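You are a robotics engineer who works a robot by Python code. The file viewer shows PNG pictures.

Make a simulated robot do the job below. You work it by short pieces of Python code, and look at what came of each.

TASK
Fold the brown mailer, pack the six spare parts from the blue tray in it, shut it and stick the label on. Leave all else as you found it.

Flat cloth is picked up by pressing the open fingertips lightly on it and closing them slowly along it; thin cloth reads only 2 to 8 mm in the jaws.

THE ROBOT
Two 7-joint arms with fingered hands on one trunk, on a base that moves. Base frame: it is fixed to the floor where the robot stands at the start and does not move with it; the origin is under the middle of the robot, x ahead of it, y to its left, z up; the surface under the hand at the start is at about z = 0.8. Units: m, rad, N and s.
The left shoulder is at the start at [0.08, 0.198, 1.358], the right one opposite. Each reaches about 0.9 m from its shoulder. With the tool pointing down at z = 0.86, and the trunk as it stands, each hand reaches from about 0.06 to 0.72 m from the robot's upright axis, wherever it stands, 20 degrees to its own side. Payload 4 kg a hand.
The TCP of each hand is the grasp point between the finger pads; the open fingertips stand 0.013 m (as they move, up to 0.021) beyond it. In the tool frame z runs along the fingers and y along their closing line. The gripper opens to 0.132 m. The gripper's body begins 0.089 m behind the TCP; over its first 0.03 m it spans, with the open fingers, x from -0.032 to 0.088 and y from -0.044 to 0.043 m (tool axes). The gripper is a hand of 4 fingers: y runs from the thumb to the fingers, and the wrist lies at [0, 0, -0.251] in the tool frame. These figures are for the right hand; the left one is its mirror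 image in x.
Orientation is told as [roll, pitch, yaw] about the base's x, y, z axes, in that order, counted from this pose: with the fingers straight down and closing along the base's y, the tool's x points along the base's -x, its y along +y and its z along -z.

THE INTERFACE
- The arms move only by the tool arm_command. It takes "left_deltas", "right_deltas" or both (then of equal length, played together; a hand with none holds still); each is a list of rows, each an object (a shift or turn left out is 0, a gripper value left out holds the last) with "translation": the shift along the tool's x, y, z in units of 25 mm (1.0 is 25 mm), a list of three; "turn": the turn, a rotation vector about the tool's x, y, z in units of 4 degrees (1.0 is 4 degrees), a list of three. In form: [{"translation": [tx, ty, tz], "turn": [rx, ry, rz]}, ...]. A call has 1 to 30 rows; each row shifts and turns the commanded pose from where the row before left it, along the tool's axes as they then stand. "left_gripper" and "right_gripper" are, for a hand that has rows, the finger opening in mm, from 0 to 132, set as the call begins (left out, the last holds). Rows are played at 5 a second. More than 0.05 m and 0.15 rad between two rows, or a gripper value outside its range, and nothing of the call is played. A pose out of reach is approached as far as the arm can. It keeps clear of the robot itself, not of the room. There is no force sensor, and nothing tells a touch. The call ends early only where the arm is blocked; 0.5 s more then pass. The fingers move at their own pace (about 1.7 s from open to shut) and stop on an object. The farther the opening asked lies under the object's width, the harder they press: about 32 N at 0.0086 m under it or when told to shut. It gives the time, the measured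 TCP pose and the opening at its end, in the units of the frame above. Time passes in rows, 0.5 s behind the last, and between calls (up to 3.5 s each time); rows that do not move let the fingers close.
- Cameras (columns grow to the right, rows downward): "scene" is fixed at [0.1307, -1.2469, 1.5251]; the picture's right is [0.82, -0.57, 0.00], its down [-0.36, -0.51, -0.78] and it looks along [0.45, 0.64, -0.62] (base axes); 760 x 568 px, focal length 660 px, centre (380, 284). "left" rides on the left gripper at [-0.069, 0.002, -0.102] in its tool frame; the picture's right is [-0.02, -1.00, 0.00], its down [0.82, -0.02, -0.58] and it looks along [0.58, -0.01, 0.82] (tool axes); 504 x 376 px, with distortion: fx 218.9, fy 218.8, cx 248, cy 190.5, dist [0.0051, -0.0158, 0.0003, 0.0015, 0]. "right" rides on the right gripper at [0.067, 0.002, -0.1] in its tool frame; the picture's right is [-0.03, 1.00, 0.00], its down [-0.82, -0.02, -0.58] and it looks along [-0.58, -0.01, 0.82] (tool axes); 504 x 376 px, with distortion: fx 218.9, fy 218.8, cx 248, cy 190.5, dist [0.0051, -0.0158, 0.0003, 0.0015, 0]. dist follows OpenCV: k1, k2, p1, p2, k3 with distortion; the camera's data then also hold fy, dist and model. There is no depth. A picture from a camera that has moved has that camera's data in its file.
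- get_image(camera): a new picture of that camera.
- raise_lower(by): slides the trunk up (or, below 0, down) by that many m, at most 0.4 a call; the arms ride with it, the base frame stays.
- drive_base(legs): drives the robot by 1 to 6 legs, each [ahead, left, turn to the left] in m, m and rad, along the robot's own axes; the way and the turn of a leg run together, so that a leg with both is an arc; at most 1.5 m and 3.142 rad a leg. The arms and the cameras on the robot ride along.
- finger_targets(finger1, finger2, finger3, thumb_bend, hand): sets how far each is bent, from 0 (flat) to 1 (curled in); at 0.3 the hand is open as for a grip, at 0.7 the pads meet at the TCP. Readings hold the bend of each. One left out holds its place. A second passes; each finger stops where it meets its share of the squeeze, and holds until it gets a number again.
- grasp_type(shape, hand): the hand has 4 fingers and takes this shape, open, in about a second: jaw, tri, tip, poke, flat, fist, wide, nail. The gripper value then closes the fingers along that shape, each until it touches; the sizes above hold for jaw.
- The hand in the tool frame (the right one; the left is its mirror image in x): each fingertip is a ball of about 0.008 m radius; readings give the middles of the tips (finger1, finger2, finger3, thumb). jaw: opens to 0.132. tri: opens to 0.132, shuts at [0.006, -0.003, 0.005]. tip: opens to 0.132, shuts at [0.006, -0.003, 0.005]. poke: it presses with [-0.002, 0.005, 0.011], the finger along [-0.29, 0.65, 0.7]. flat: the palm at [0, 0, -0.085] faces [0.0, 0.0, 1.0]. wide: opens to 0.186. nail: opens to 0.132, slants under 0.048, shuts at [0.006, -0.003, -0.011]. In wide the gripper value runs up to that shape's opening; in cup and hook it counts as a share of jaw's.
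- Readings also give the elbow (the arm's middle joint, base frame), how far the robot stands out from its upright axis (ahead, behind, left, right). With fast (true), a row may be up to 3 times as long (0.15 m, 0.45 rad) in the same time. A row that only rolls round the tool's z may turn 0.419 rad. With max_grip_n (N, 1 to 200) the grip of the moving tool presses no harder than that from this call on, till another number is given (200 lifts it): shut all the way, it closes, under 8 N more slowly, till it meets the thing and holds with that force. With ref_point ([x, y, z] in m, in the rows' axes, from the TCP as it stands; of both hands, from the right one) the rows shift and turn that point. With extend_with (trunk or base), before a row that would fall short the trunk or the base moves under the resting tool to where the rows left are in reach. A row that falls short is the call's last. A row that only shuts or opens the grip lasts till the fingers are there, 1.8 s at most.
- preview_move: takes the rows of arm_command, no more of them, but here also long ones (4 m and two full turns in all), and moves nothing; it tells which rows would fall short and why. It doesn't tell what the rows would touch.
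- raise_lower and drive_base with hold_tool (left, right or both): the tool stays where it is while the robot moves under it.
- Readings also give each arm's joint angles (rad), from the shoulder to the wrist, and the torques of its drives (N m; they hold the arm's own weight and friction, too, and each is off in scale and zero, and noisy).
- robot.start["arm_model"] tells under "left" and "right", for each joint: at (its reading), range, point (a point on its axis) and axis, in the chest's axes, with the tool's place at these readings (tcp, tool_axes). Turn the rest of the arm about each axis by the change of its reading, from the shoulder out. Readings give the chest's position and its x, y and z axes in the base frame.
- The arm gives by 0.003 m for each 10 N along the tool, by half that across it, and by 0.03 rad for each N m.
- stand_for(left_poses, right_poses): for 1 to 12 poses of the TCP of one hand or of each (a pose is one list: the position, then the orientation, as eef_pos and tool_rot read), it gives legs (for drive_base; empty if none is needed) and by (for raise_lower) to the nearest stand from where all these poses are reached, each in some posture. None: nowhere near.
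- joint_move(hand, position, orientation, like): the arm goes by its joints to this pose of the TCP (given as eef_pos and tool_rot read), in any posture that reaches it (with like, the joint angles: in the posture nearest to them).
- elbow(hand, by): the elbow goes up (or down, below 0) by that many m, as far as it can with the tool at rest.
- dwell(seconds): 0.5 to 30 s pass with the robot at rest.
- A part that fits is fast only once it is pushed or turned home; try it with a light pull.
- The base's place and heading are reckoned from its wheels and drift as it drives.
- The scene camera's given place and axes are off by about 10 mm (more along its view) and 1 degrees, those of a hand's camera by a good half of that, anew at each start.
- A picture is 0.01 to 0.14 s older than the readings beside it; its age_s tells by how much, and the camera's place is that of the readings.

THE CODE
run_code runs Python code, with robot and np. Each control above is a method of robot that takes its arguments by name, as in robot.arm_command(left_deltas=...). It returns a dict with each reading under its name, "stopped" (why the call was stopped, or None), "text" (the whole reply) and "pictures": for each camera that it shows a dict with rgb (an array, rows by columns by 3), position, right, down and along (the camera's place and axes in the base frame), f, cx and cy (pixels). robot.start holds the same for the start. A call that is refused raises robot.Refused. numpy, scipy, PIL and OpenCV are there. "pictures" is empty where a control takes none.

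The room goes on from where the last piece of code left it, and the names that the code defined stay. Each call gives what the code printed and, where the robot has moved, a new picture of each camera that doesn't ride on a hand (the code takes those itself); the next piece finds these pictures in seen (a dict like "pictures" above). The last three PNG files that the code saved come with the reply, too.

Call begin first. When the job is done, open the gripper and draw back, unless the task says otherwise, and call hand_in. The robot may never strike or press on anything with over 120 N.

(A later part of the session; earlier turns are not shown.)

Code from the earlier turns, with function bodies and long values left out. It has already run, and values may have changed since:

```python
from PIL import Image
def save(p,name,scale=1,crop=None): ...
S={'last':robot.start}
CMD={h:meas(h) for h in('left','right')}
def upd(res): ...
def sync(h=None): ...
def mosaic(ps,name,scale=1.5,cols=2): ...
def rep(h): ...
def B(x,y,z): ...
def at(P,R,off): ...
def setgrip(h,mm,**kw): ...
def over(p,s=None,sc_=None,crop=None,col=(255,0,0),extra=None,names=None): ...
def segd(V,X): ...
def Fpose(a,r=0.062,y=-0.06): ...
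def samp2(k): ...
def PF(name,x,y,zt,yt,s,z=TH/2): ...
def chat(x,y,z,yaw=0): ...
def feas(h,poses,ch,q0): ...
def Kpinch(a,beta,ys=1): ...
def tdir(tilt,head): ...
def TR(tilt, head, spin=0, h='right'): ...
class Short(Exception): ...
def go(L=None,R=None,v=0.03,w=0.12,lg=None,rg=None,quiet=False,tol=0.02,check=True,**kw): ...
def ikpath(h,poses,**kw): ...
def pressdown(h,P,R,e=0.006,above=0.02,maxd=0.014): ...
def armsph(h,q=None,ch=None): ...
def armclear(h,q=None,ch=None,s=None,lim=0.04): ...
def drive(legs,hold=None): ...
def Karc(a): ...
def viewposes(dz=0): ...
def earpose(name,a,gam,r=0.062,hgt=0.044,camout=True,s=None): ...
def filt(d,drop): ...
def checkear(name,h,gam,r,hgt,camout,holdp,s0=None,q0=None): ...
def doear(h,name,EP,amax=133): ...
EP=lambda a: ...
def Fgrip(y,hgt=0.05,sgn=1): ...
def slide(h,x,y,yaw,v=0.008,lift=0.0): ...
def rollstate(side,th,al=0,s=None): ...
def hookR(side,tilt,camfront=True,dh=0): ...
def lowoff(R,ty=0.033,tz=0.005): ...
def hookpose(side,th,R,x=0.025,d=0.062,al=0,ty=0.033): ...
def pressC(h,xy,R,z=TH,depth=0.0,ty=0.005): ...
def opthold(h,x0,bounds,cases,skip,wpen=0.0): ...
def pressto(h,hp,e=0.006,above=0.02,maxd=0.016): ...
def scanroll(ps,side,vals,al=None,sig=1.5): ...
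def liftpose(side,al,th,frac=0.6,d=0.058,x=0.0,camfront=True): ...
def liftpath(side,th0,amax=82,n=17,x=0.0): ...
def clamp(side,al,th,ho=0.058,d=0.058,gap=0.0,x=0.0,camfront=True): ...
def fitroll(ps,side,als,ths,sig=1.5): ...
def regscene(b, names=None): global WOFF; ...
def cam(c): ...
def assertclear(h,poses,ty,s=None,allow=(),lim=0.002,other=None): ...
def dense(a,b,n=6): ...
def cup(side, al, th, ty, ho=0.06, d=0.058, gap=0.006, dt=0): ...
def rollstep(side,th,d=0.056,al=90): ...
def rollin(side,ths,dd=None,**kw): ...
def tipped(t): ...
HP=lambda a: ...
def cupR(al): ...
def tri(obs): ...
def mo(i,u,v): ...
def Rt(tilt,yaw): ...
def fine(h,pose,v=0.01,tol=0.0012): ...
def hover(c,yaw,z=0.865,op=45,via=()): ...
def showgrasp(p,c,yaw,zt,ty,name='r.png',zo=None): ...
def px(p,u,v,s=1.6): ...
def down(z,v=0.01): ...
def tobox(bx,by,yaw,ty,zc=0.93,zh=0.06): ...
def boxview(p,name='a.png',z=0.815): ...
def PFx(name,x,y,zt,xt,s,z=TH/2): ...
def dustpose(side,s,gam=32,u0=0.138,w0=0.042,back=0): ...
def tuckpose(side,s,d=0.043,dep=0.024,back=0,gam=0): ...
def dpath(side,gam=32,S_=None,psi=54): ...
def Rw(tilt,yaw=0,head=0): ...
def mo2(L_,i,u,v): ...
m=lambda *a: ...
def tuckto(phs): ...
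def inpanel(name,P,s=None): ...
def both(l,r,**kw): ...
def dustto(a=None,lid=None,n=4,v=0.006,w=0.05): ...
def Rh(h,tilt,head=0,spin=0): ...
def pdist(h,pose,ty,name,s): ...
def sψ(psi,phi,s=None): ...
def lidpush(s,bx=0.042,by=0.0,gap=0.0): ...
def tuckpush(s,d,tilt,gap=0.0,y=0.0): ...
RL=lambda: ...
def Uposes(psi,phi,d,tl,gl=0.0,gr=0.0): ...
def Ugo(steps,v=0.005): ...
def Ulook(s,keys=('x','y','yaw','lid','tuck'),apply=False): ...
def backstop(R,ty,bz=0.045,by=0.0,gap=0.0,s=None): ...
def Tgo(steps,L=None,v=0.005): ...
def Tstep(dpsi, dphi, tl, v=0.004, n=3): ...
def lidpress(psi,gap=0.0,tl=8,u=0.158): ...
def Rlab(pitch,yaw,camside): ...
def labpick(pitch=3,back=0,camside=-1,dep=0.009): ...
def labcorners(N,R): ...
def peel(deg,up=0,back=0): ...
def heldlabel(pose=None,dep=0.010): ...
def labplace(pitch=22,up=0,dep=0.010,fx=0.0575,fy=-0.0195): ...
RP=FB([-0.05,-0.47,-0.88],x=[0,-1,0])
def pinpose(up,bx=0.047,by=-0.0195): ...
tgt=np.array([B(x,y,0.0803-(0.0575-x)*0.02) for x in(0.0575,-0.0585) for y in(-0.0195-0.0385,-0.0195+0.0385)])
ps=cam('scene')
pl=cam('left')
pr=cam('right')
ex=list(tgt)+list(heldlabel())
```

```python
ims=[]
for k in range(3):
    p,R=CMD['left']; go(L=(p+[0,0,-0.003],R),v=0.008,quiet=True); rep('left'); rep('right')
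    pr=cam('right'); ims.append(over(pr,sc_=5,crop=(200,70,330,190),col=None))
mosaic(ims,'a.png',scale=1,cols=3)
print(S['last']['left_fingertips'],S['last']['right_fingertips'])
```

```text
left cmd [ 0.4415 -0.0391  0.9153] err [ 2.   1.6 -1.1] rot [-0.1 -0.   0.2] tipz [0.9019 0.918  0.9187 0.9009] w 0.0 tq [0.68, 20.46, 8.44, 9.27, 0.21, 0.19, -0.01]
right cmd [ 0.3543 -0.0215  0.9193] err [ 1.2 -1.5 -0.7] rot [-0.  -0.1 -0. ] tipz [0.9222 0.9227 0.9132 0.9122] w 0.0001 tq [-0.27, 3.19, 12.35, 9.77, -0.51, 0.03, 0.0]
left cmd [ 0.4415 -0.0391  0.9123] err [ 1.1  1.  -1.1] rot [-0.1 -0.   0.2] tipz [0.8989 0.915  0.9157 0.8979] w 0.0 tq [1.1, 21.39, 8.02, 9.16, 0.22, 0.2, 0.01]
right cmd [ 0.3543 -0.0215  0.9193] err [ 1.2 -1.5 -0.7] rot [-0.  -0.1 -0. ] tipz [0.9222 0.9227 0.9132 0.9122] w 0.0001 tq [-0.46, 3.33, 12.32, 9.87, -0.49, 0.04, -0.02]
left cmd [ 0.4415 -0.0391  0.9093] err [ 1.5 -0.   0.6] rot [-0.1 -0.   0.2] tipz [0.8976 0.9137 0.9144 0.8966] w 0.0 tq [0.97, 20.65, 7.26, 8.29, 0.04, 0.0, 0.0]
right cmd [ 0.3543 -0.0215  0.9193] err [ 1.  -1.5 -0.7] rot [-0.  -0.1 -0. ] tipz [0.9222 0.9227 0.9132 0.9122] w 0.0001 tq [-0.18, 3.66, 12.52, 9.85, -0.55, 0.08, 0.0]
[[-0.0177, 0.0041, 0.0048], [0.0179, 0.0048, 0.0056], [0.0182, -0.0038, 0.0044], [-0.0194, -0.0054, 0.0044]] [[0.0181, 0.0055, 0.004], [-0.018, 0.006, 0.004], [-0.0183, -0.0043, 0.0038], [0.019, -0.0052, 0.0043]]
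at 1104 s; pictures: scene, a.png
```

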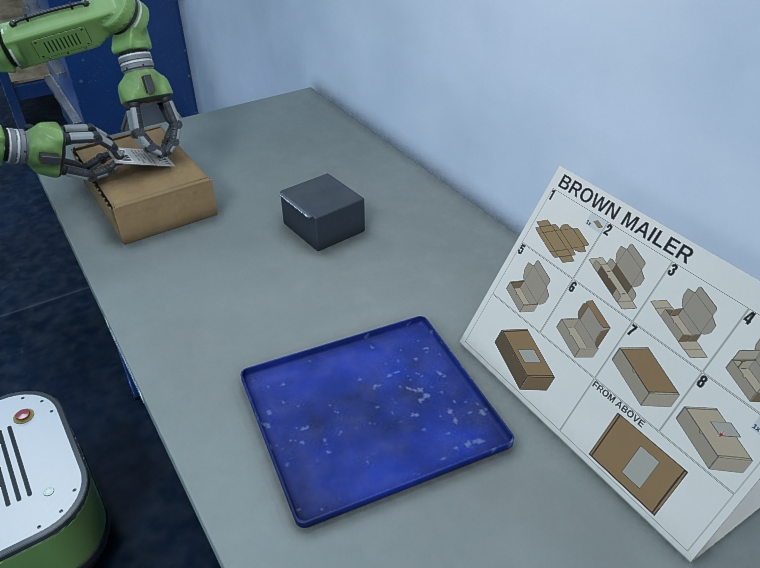

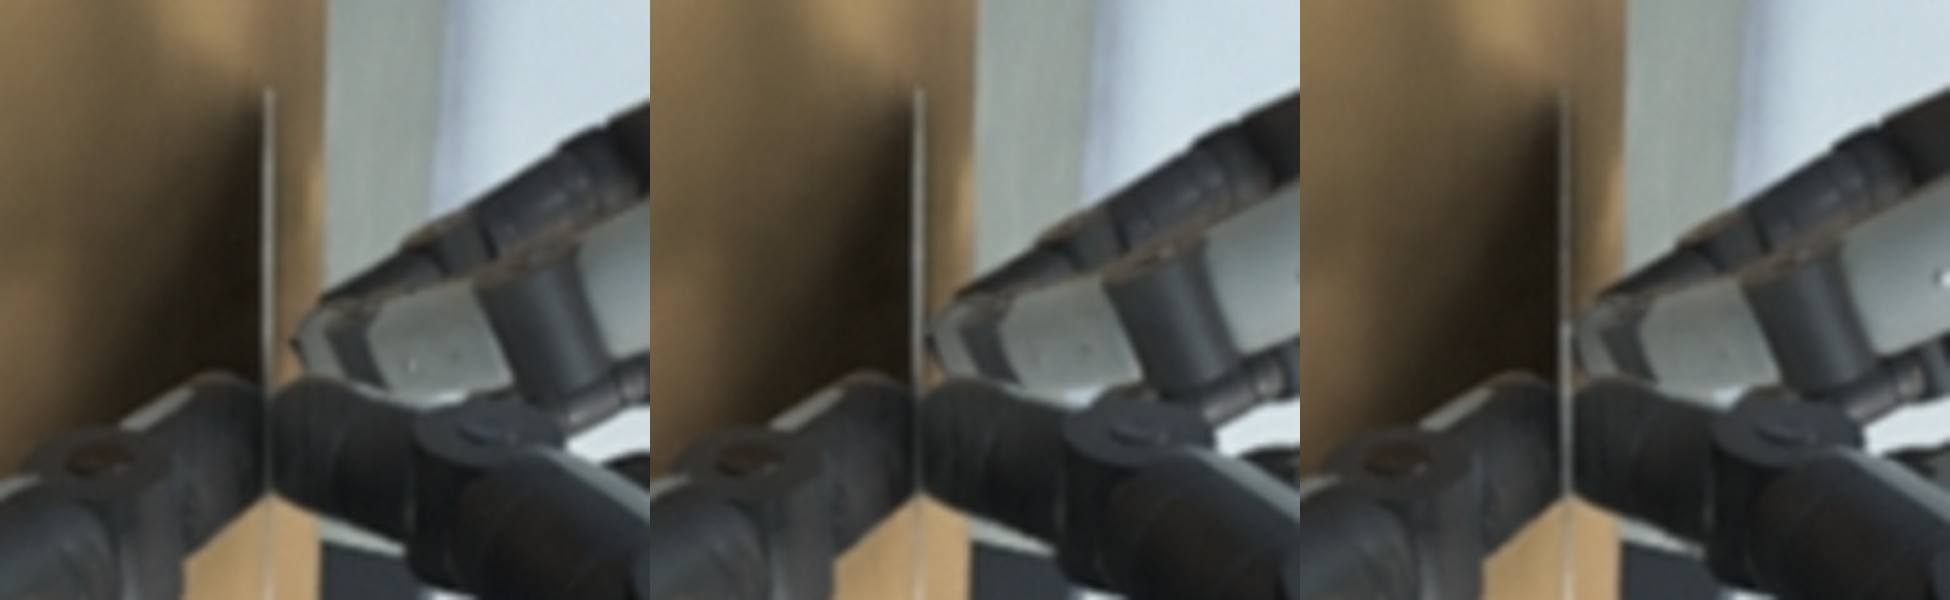

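```python
print(S['last']['right_bend'])
r=upd(robot.finger_targets(finger1=0.6,finger2=0.6,hand='right'))
print(r['right_bend'],r['right_fingertips']); rep('left'); rep('right')
ps=cam('scene'); pl=cam('left'); pr=cam('right')
ex=list(tgt)
Image.fromarray(over(ps,sc_=4,crop=(0,70,252,260),col=None,extra=ex)).save('a.png')
Image.fromarray(over(pl,col=None,extra=ex)).save('b.png')
Image.fromarray(over(pr,col=None,extra=ex)).save('c.png')
```

```text
[0.71, 0.71, 0.71, 0.71]
[0.63, 0.63, 0.71, 0.7] [[0.0179, 0.02, 0.0054], [-0.018, 0.0196, 0.0058], [-0.0184, -0.0054, 0.0057], [0.019, -0.0052, 0.0043]]
left cmd [ 0.4415 -0.0391  0.9093] err [1.5 0.1 0.8] rot [-0.1 -0.1  0.1] tipz [0.8978 0.9139 0.9146 0.8968] w 0.0 tq [0.68, 19.26, 7.31, 7.74, 0.01, -0.07, 0.05]
right cmd [ 0.3543 -0.0215  0.9193] err [ 1.  -1.5 -0.7] rot [-0.  -0.1 -0. ] tipz [0.9351 0.9346 0.9115 0.9122] w 0.0098 tq [-0.1, 3.13, 12.71, 10.17, -0.6, 0.05, -0.03]
at 1105 s; pictures: scene, a.png, b.png, c.png
```

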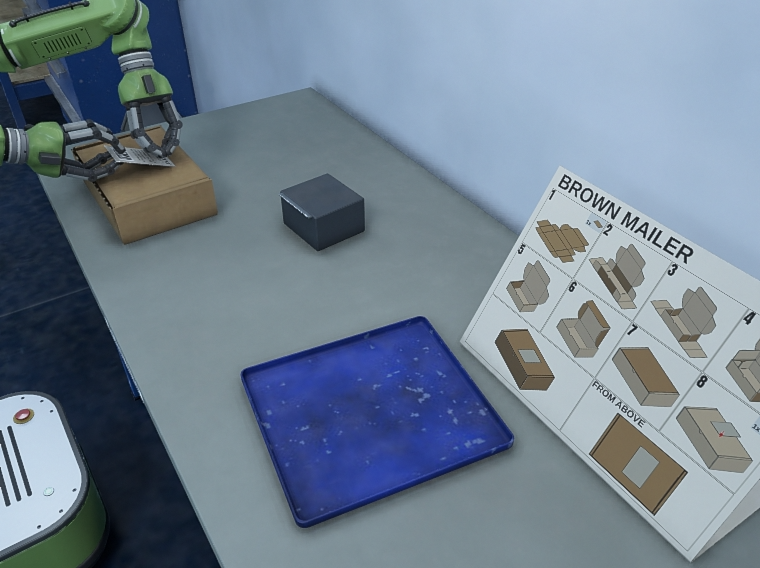

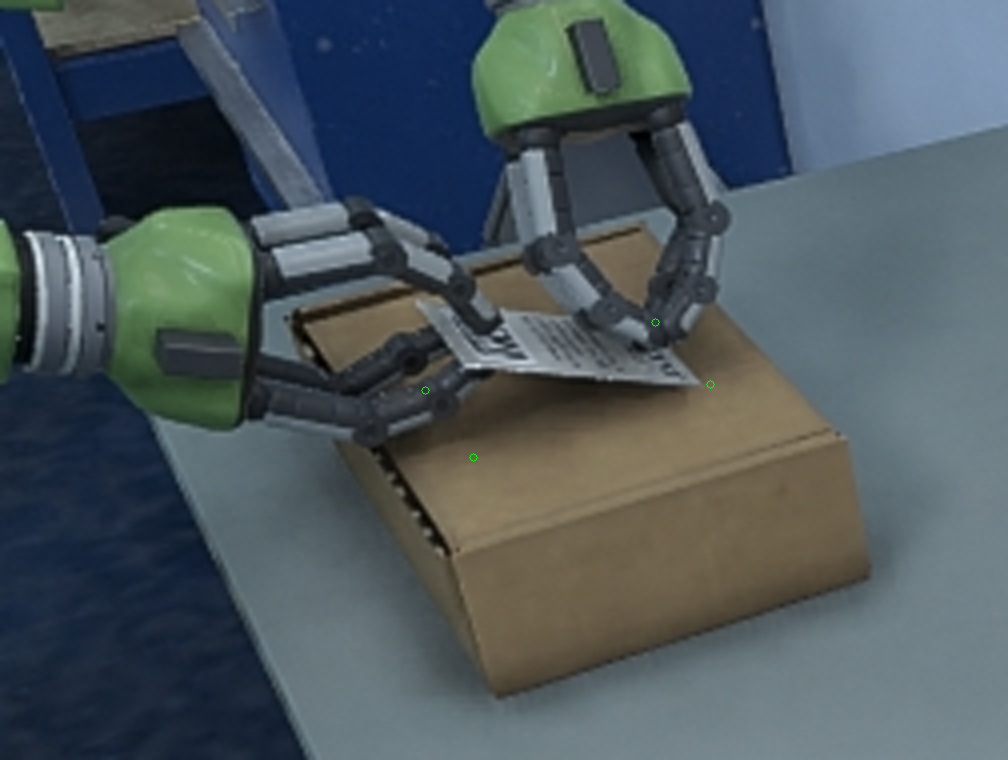

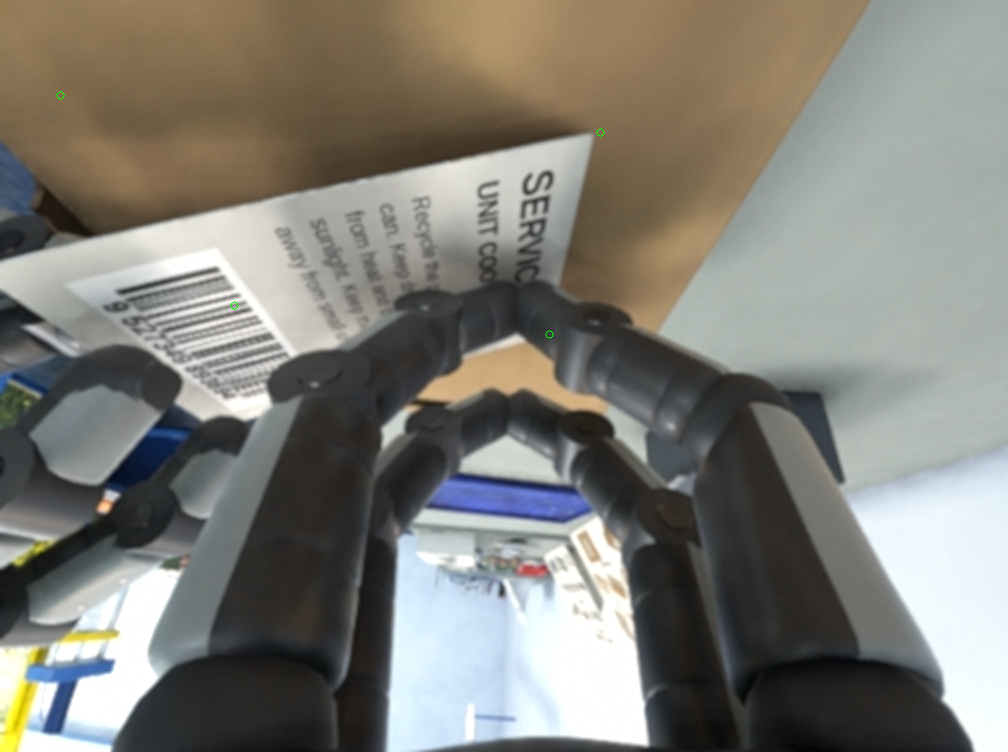

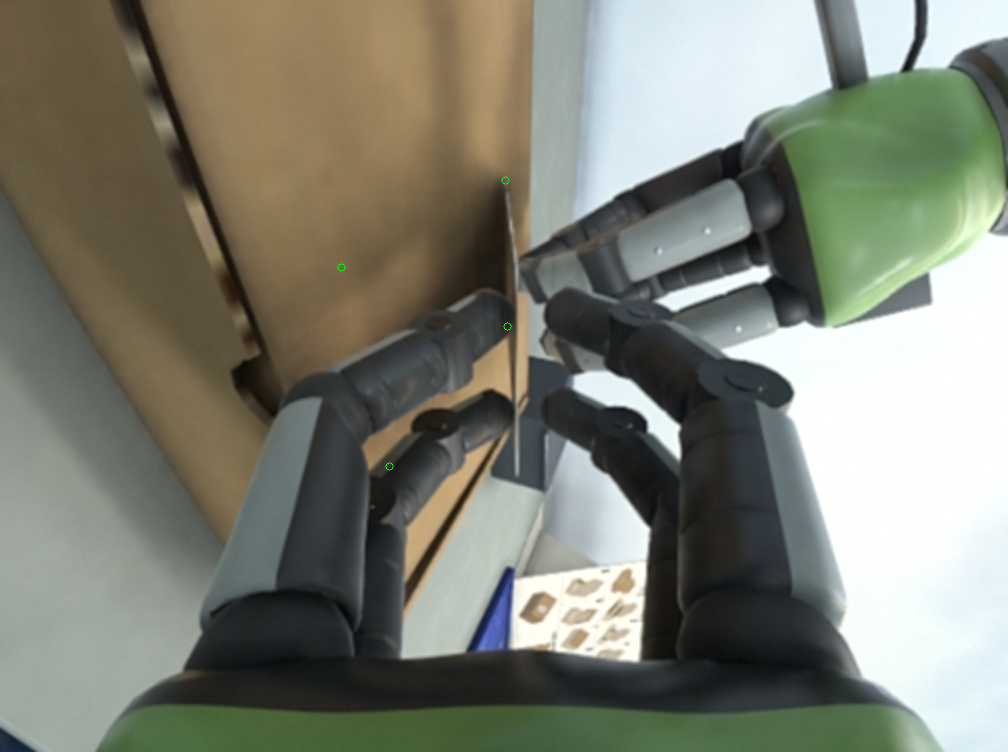

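```python
p,R=CMD['right']
go(R=(p+[-0.012,0,0.001],R),v=0.012,quiet=True)
pl1=cam('left'); ps1=cam('scene')
go(R=(p+[-0.045,0,0.003],R),v=0.02,quiet=True)
rep('left'); rep('right')
ps=cam('scene'); pl=cam('left'); pr=cam('right')
ex=list(tgt)
mosaic([over(ps1,sc_=3,crop=(0,70,252,260),col=None,extra=ex),over(ps,sc_=3,crop=(0,70,252,260),col=None,extra=ex)],'a.png',scale=1)
Image.fromarray(over(pl,col=None,extra=ex)).save('b.png')
Image.fromarray(over(pr,col=None,extra=ex)).save('c.png')
```

```text
left cmd [ 0.4415 -0.0391  0.9093] err [ 1.2  0.1 -1.3] rot [0.1 0.  0.3] tipz [0.8957 0.9117 0.9124 0.8947] w 0.0 tq [1.01, 21.94, 7.99, 8.94, 0.27, 0.16, -0.01]
right cmd [ 0.3093 -0.0215  0.9223] err [ 0.1  0.2 -0.2] rot [-0.  -0.1 -0. ] tipz [0.9426 0.9415 0.915  0.9157] w 0.0144 tq [0.07, 1.66, 11.59, 10.06, -0.52, 0.04, -0.02]
at 1107 s; pictures: scene, a.png, b.png, c.png
```

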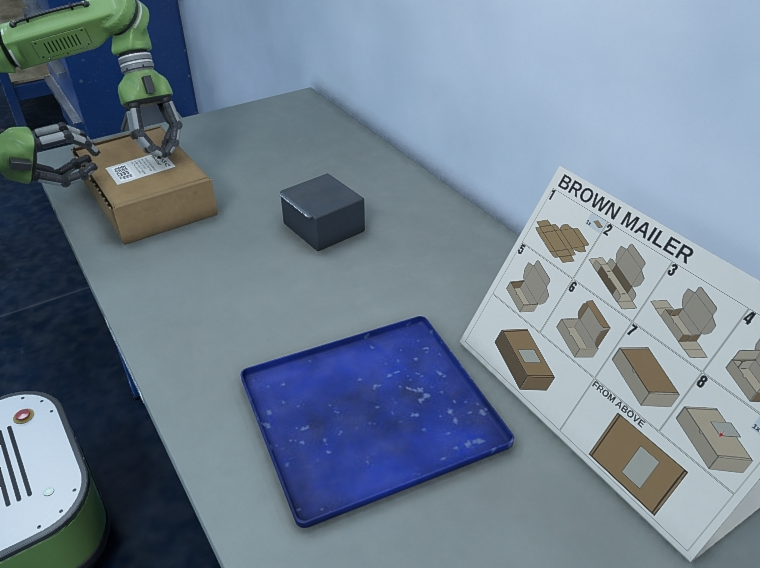

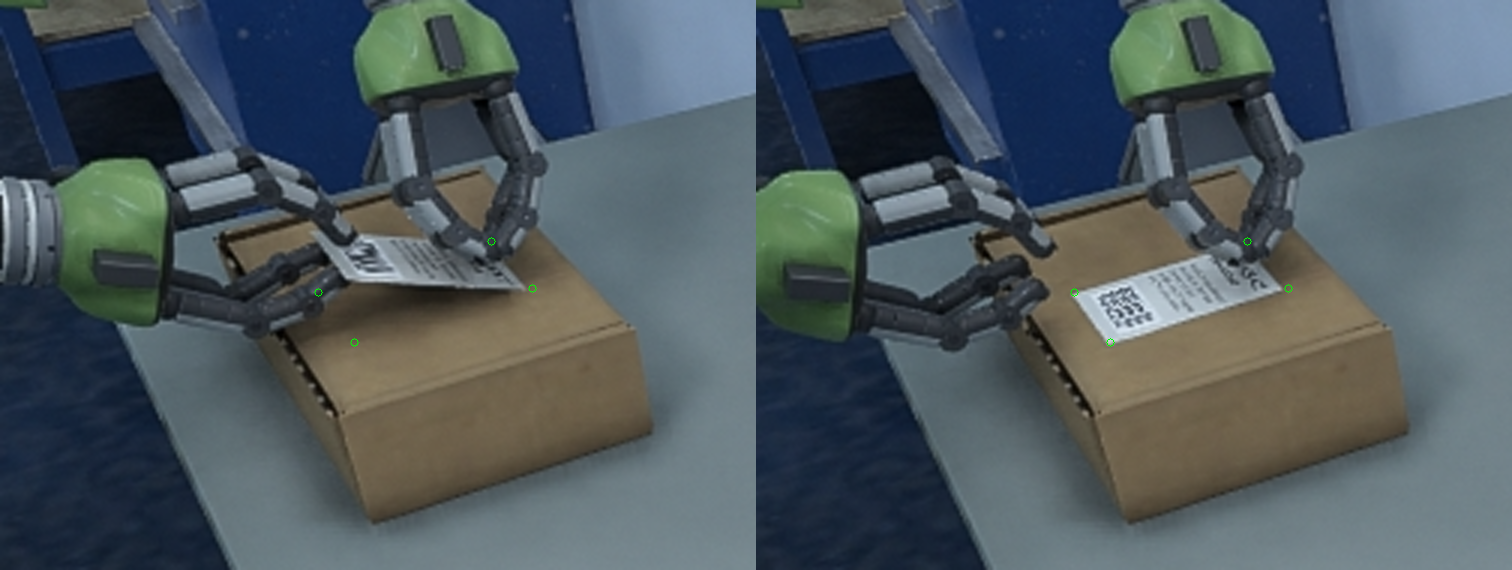

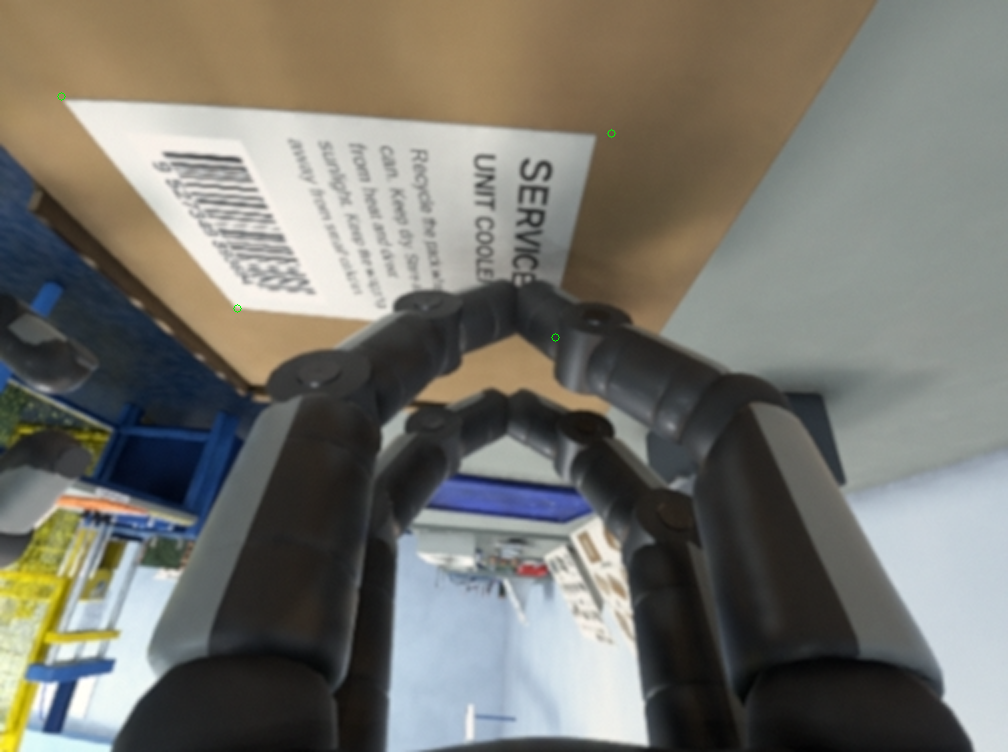

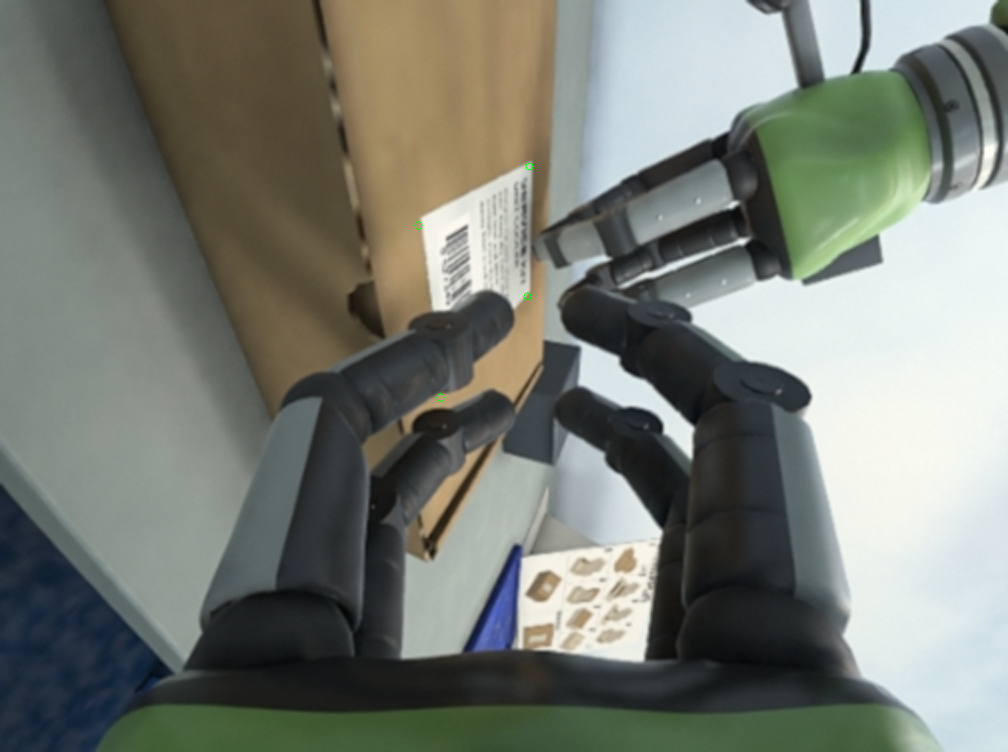

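```python
def lidz(bx): return 0.0803+(bx-0.0575)*(0.0803-0.07798)/0.116
def presspose(bx,by,up,R=RP): 
    return at(B(bx,by,lidz(bx)+0.0108+up),R,np.array([-0.018,0,0.0045]))
p,R=CMD['right']
go(R=(p+[-0.01,0,0.03],R),v=0.03,quiet=True)
p,R=CMD['left']
go(L=[(p+[0,0,0.006],R),presspose(-0.001,-0.0195,0.010)],v=0.03,quiet=True); rep('left')
for up in (0.003,0.0,-0.003,-0.006):
    go(L=presspose(-0.001,-0.0195,up),v=0.008,quiet=True); rep('left')
ps=cam('scene'); pl=cam('left'); pr=cam('right')
ex=list(tgt)
Image.fromarray(over(ps,sc_=4,crop=(0,70,252,260),col=None,extra=ex)).save('a.png')
Image.fromarray(over(pr,col=None,extra=ex)).save('b.png')
save(ps,'c.png',4,(480,310,760,540))
```

```text
left cmd [ 0.3977 -0.0373  0.9124] err [ 1.2  0.1 -2.3] rot [-0.1 -0.1  0.2] tipz [0.8978 0.9139 0.9146 0.8968] w 0.0 tq [1.58, 17.82, 8.38, 9.44, 0.35, 0.08, 0.07]
left cmd [ 0.3977 -0.0373  0.9054] err [-0.4  0.2 -1.4] rot [-0.1 -0.1  0.3] tipz [0.8917 0.9078 0.9085 0.8907] w 0.0 tq [1.05, 17.12, 8.34, 9.33, 0.25, 0.12, 0.0]
left cmd [ 0.3977 -0.0373  0.9024] err [ 0.8  0.7 -0.9] rot [ 0.1 -0.   0.2] tipz [0.8892 0.9052 0.9059 0.8882] w 0.0 tq [0.48, 17.29, 7.19, 7.76, -0.02, 0.17, 0.0]
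left cmd [ 0.3977 -0.0373  0.8994] err [0.8 0.6 1.8] rot [ 0.  -0.3  0.2] tipz [0.8889 0.9049 0.9057 0.8879] w 0.0 tq [0.57, 14.27, 5.73, 6.59, -0.26, -0.09, -0.01]
left cmd [ 0.3977 -0.0373  0.8964] err [ 0.6 -0.6  5.1] rot [-0.  -0.5  0.3] tipz [0.8891 0.9052 0.906  0.8893] w 0.0 tq [1.48, 10.73, 4.05, 3.71, -1.1, -0.54, -0.01]
at 1111 s; pictures: scene, a.png, b.png, c.png
```

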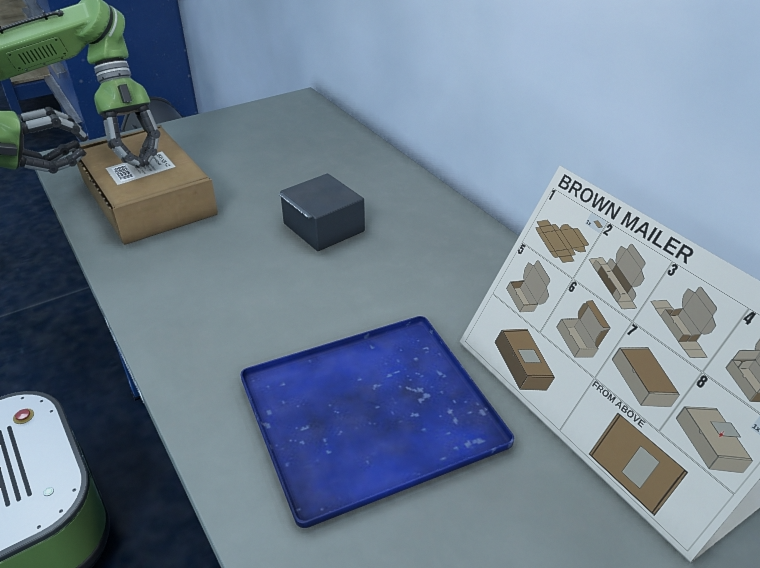

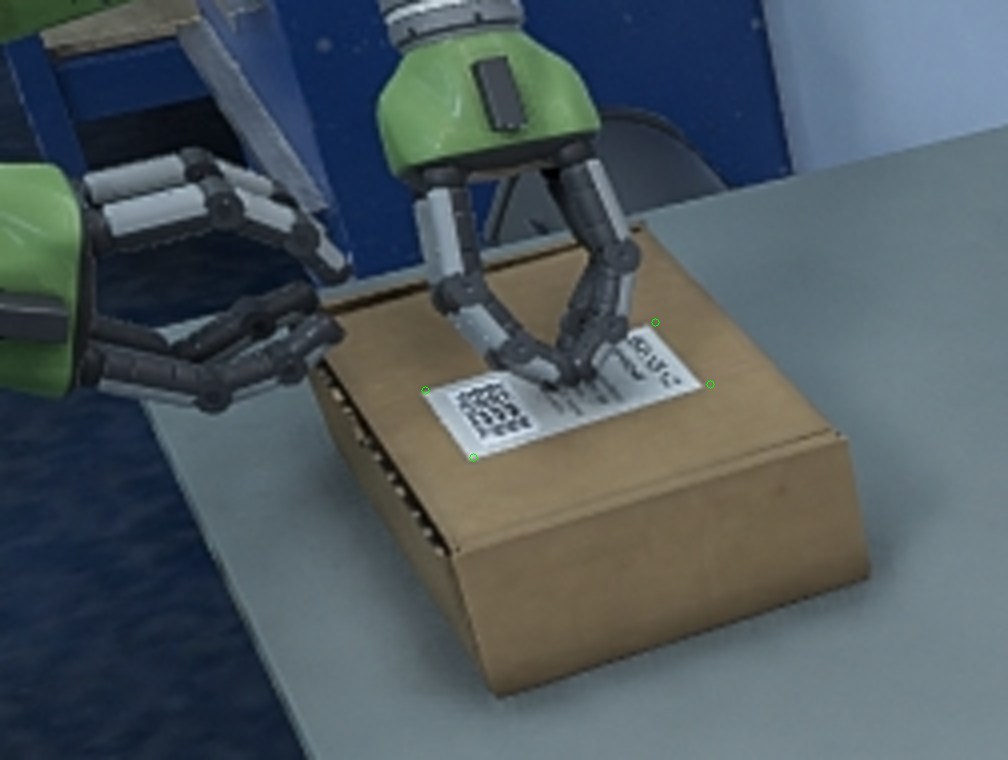

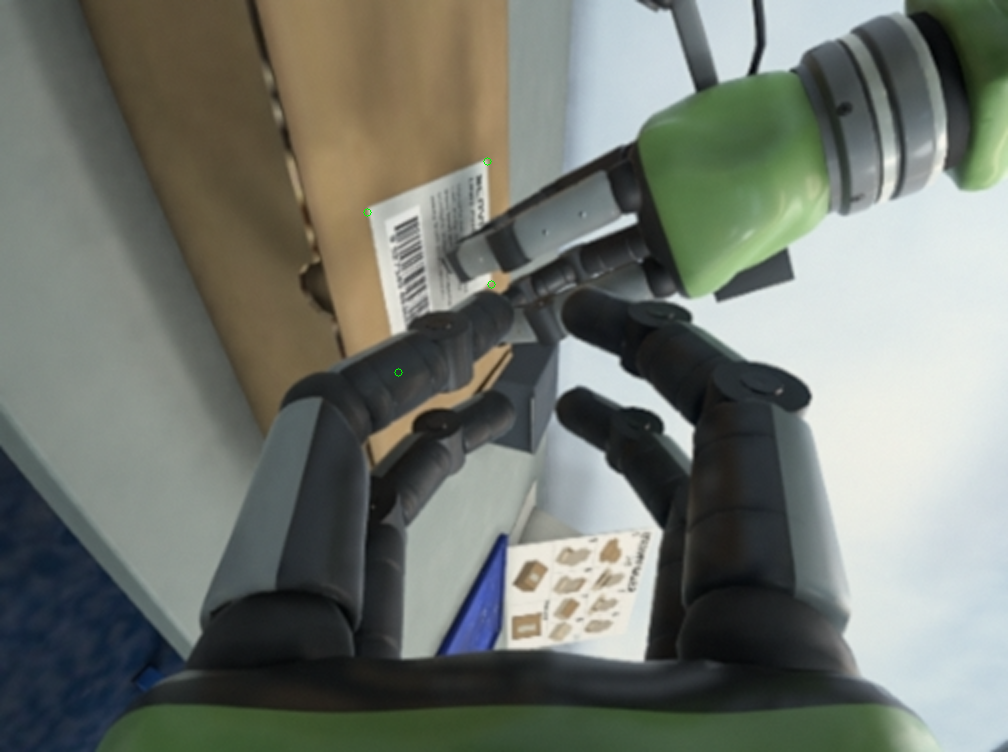

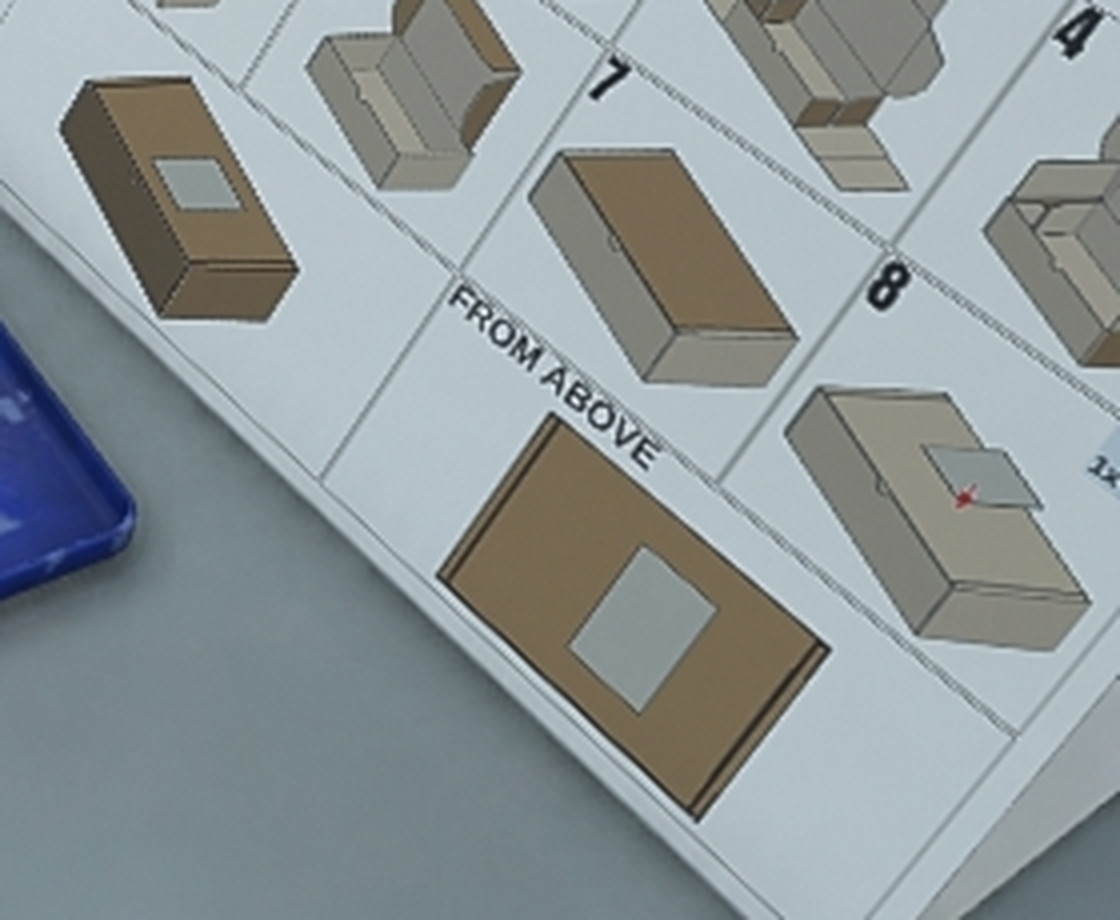

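```python
upd(robot.dwell(seconds=2))
cx,cy=-0.002,-0.0195
go(L=presspose(cx,cy,0.008),v=0.02,quiet=True)
spots=[(0.043,0.0),(0.043,0.025),(0.0,0.025),(-0.043,0.025),(-0.043,0.0),(-0.043,-0.025),(0.0,-0.025),(0.043,-0.025)]
for dx,dy in spots:
    bx,by=cx+dx,cy+dy
    go(L=presspose(bx,by,0.008),v=0.04,quiet=True)
    go(L=presspose(bx,by,-0.0048),v=0.012,quiet=True)
    upd(robot.dwell(seconds=1.0)); rep('left')
    go(L=presspose(bx,by,0.008),v=0.02,quiet=True)
ps=cam('scene'); pl=cam('left'); pr=cam('right')
ex=list(tgt)
Image.fromarray(over(ps,sc_=4,crop=(0,70,252,260),col=None,extra=ex)).save('a.png')
Image.fromarray(over(pr,col=None,extra=ex)).save('b.png')
Image.fromarray(over(pl,col=None,extra=ex)).save('c.png')
```

```text
left cmd [ 0.4397 -0.0374  0.8984] err [1.9 0.6 3.3] rot [-0.  -0.3  0.4] tipz [0.8894 0.9054 0.9062 0.889 ] w 0.0 tq [2.42, 15.14, 5.38, 5.66, -0.95, -0.45, -0.02]
left cmd [ 0.4398 -0.0124  0.8984] err [ 1.3 -0.6  5. ] rot [ 0.  -0.3  0.3] tipz [0.8911 0.9071 0.9079 0.8907] w 0.0 tq [2.37, 15.06, 4.89, 6.05, -0.99, -0.18, -0.06]
left cmd [ 0.3968 -0.0123  0.8975] err [1.5 0.5 4.5] rot [ 0.1 -0.2  0.3] tipz [0.8897 0.9057 0.9065 0.8893] w 0.0 tq [1.81, 13.05, 5.59, 5.72, -0.83, -0.13, -0.06]
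left cmd [ 0.3538 -0.0122  0.8967] err [2.  1.1 3.3] rot [ 0.1 -0.2  0.2] tipz [0.8877 0.9037 0.9044 0.8873] w 0.0 tq [0.11, 7.36, 4.45, 4.36, -0.45, -0.54, -0.06]
left cmd [ 0.3537 -0.0372  0.8967] err [2.9 0.3 3.1] rot [-0.1 -0.1  0.3] tipz [0.8875 0.9036 0.9043 0.8871] w 0.0 tq [1.9, 10.85, 5.56, 6.13, -0.94, -0.23, 0.01]
left cmd [ 0.3537 -0.0622  0.8967] err [4.3 0.  3.5] rot [-0.2 -0.2  0.3] tipz [0.8878 0.904  0.9047 0.8877] w 0.0 tq [1.55, 10.46, 5.53, 5.99, -0.75, -0.6, -0.03]
left cmd [ 0.3967 -0.0623  0.8975] err [ 2.2 -0.1  4.8] rot [-0.  -0.3  0.3] tipz [0.89   0.906  0.9068 0.8905] w 0.0 tq [1.84, 13.07, 5.57, 5.69, -0.66, -0.48, -0.03]
left cmd [ 0.4397 -0.0624  0.8984] err [1.8 0.7 4.5] rot [-0.1 -0.3  0.2] tipz [0.8905 0.9067 0.9074 0.8905] w 0.0 tq [1.93, 16.18, 5.91, 5.92, -0.68, -0.44, -0.04]
at 1138 s; pictures: scene, a.png, b.png, c.png
```

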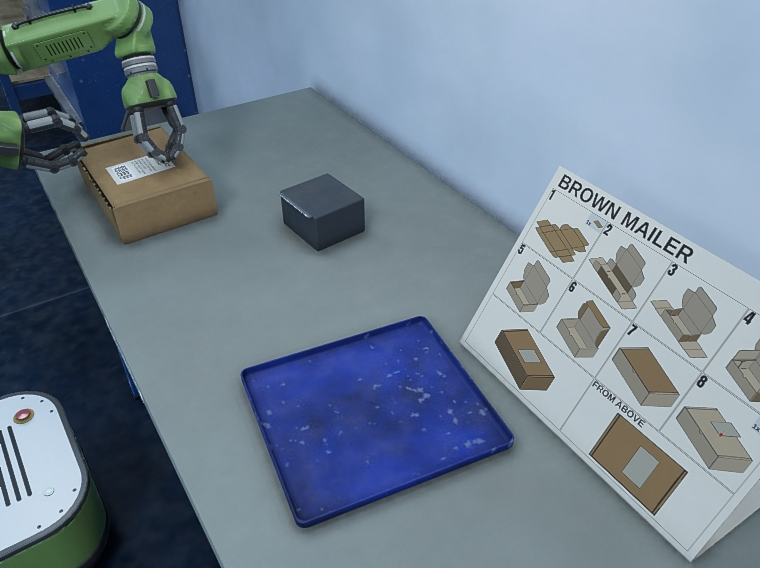

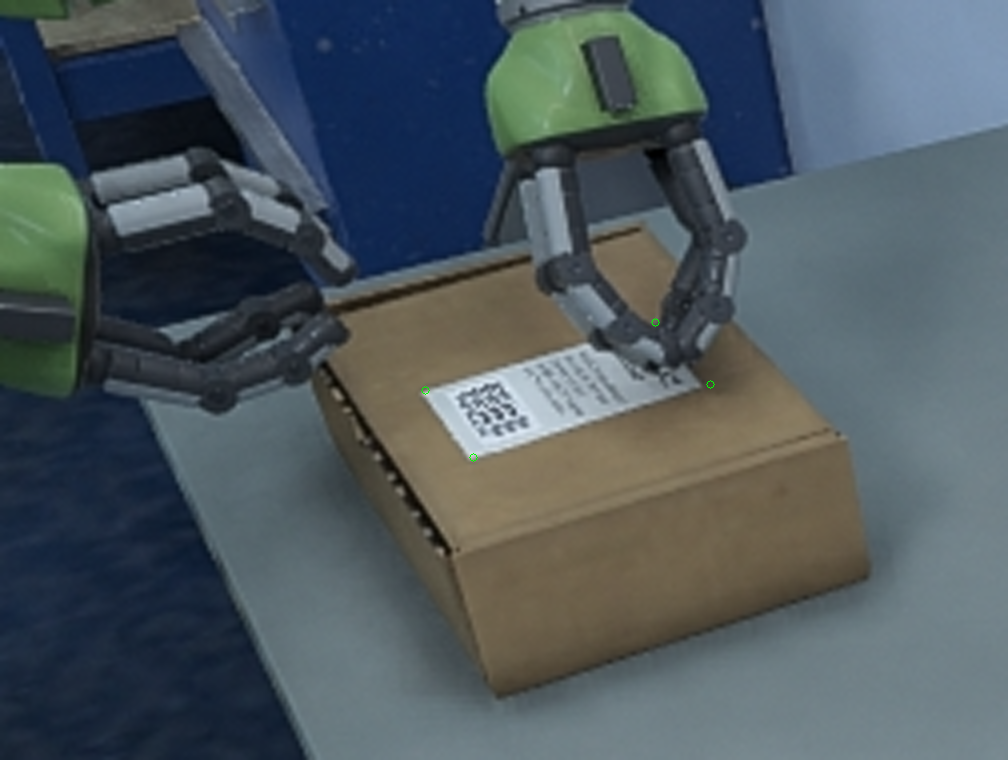

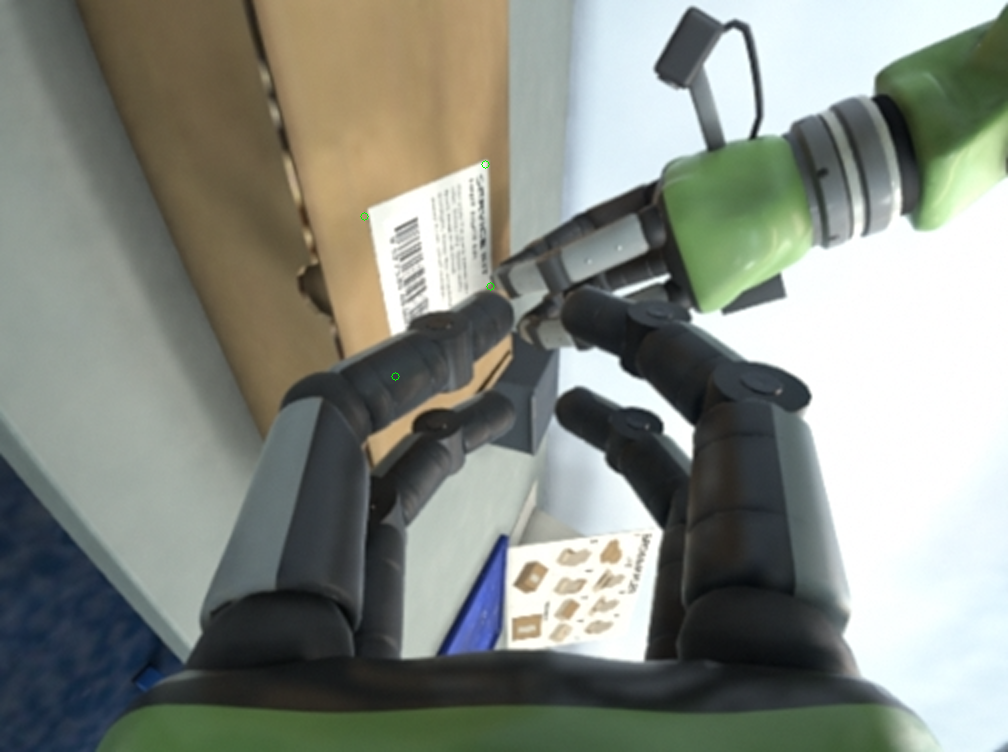

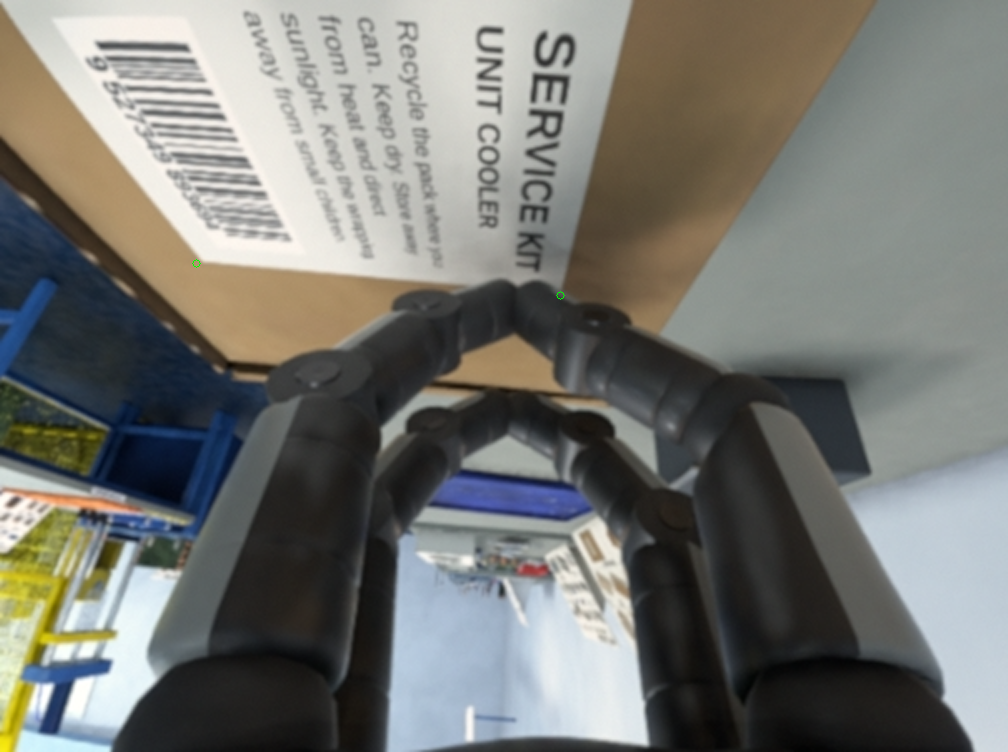

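```python
go(L=presspose(cx,cy,0.02),v=0.04,quiet=True)
setgrip('left',40)
upd(robot.dwell(seconds=0.5))
rep('left')
for up in (0.006,0.002,0.0,-0.002):
    go(L=presspose(cx,cy,up),v=0.01,quiet=True); rep('left')
    if S['last']['left_joint torques'][3]<8.3: break
pr0=cam('right'); ps0=cam('scene'); pl0=cam('left')
Image.fromarray(over(pr0,col=None)).save('a.png')
print(up)
```

```text
left 0.0389 [[-0.0184, 0.027, 0.0053], [0.0185, 0.0283, 0.0047], [0.0174, -0.0284, 0.0048], [-0.0185, -0.028, 0.0058]]
left cmd [ 0.3967 -0.0373  0.9223] err [ 3.1  2.4 -0. ] rot [-0.1 -0.1  0.2] tipz [0.9105 0.9285 0.9247 0.9069] w 0.0389 tq [0.91, 18.11, 8.03, 9.14, 0.28, 0.17, 0.05]
left cmd [ 0.3967 -0.0373  0.9083] err [ 0.4  2.1 -0.8] rot [-0.1 -0.1  0.2] tipz [0.8957 0.9137 0.9099 0.8921] w 0.0389 tq [0.73, 17.94, 8.25, 9.51, 0.23, 0.23, -0.02]
left cmd [ 0.3967 -0.0373  0.9043] err [3.  2.2 0.2] rot [-0.1 -0.1  0.1] tipz [0.8926 0.9106 0.9069 0.8894] w 0.0389 tq [0.82, 17.08, 8.17, 8.73, 0.18, 0.13, 0.05]
left cmd [ 0.3967 -0.0373  0.9023] err [3.  2.1 1.7] rot [-0.  -0.2  0.3] tipz [0.8921 0.9101 0.9065 0.889 ] w 0.0397 tq [-0.01, 14.7, 6.64, 7.72, 0.03, -0.04, 0.02]
0.0
at 1143 s; pictures: scene, a.png
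```

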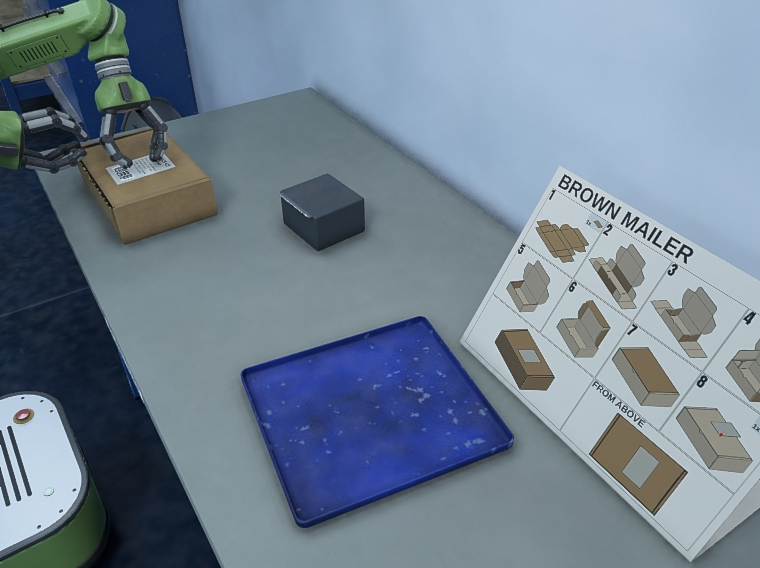

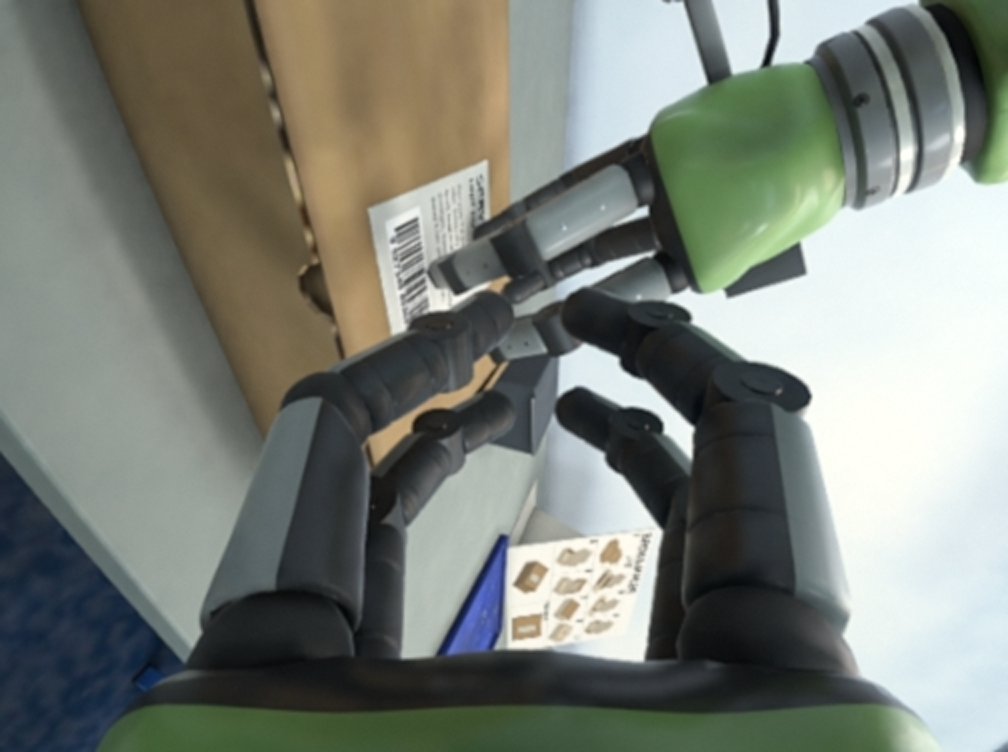

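```python
p,R=CMD['left']
go(L=(p+[0,0.008,0],R),v=0.006,quiet=True); rep('left')
pr1=cam('right'); ps1=cam('scene'); pl1=cam('left')
mosaic([over(pr0,sc_=5,crop=(130,60,290,200),col=None),over(pr1,sc_=5,crop=(130,60,290,200),col=None)],'a.png',scale=1)
mosaic([over(ps0,sc_=5,crop=(70,110,230,250),col=None),over(ps1,sc_=5,crop=(70,110,230,250),col=None)],'b.png',scale=1)
mosaic([pl0,pl1],'c.png')
```

```text
left cmd [ 0.3967 -0.0293  0.9023] err [2.9 0.4 1.2] rot [-0.2 -0.4  0.1] tipz [0.8915 0.9095 0.9061 0.8887] w 0.0412 tq [2.16, 13.99, 6.68, 6.93, -0.45, -0.35, 0.09]
at 1144 s; pictures: scene, a.png, b.png, c.png
```

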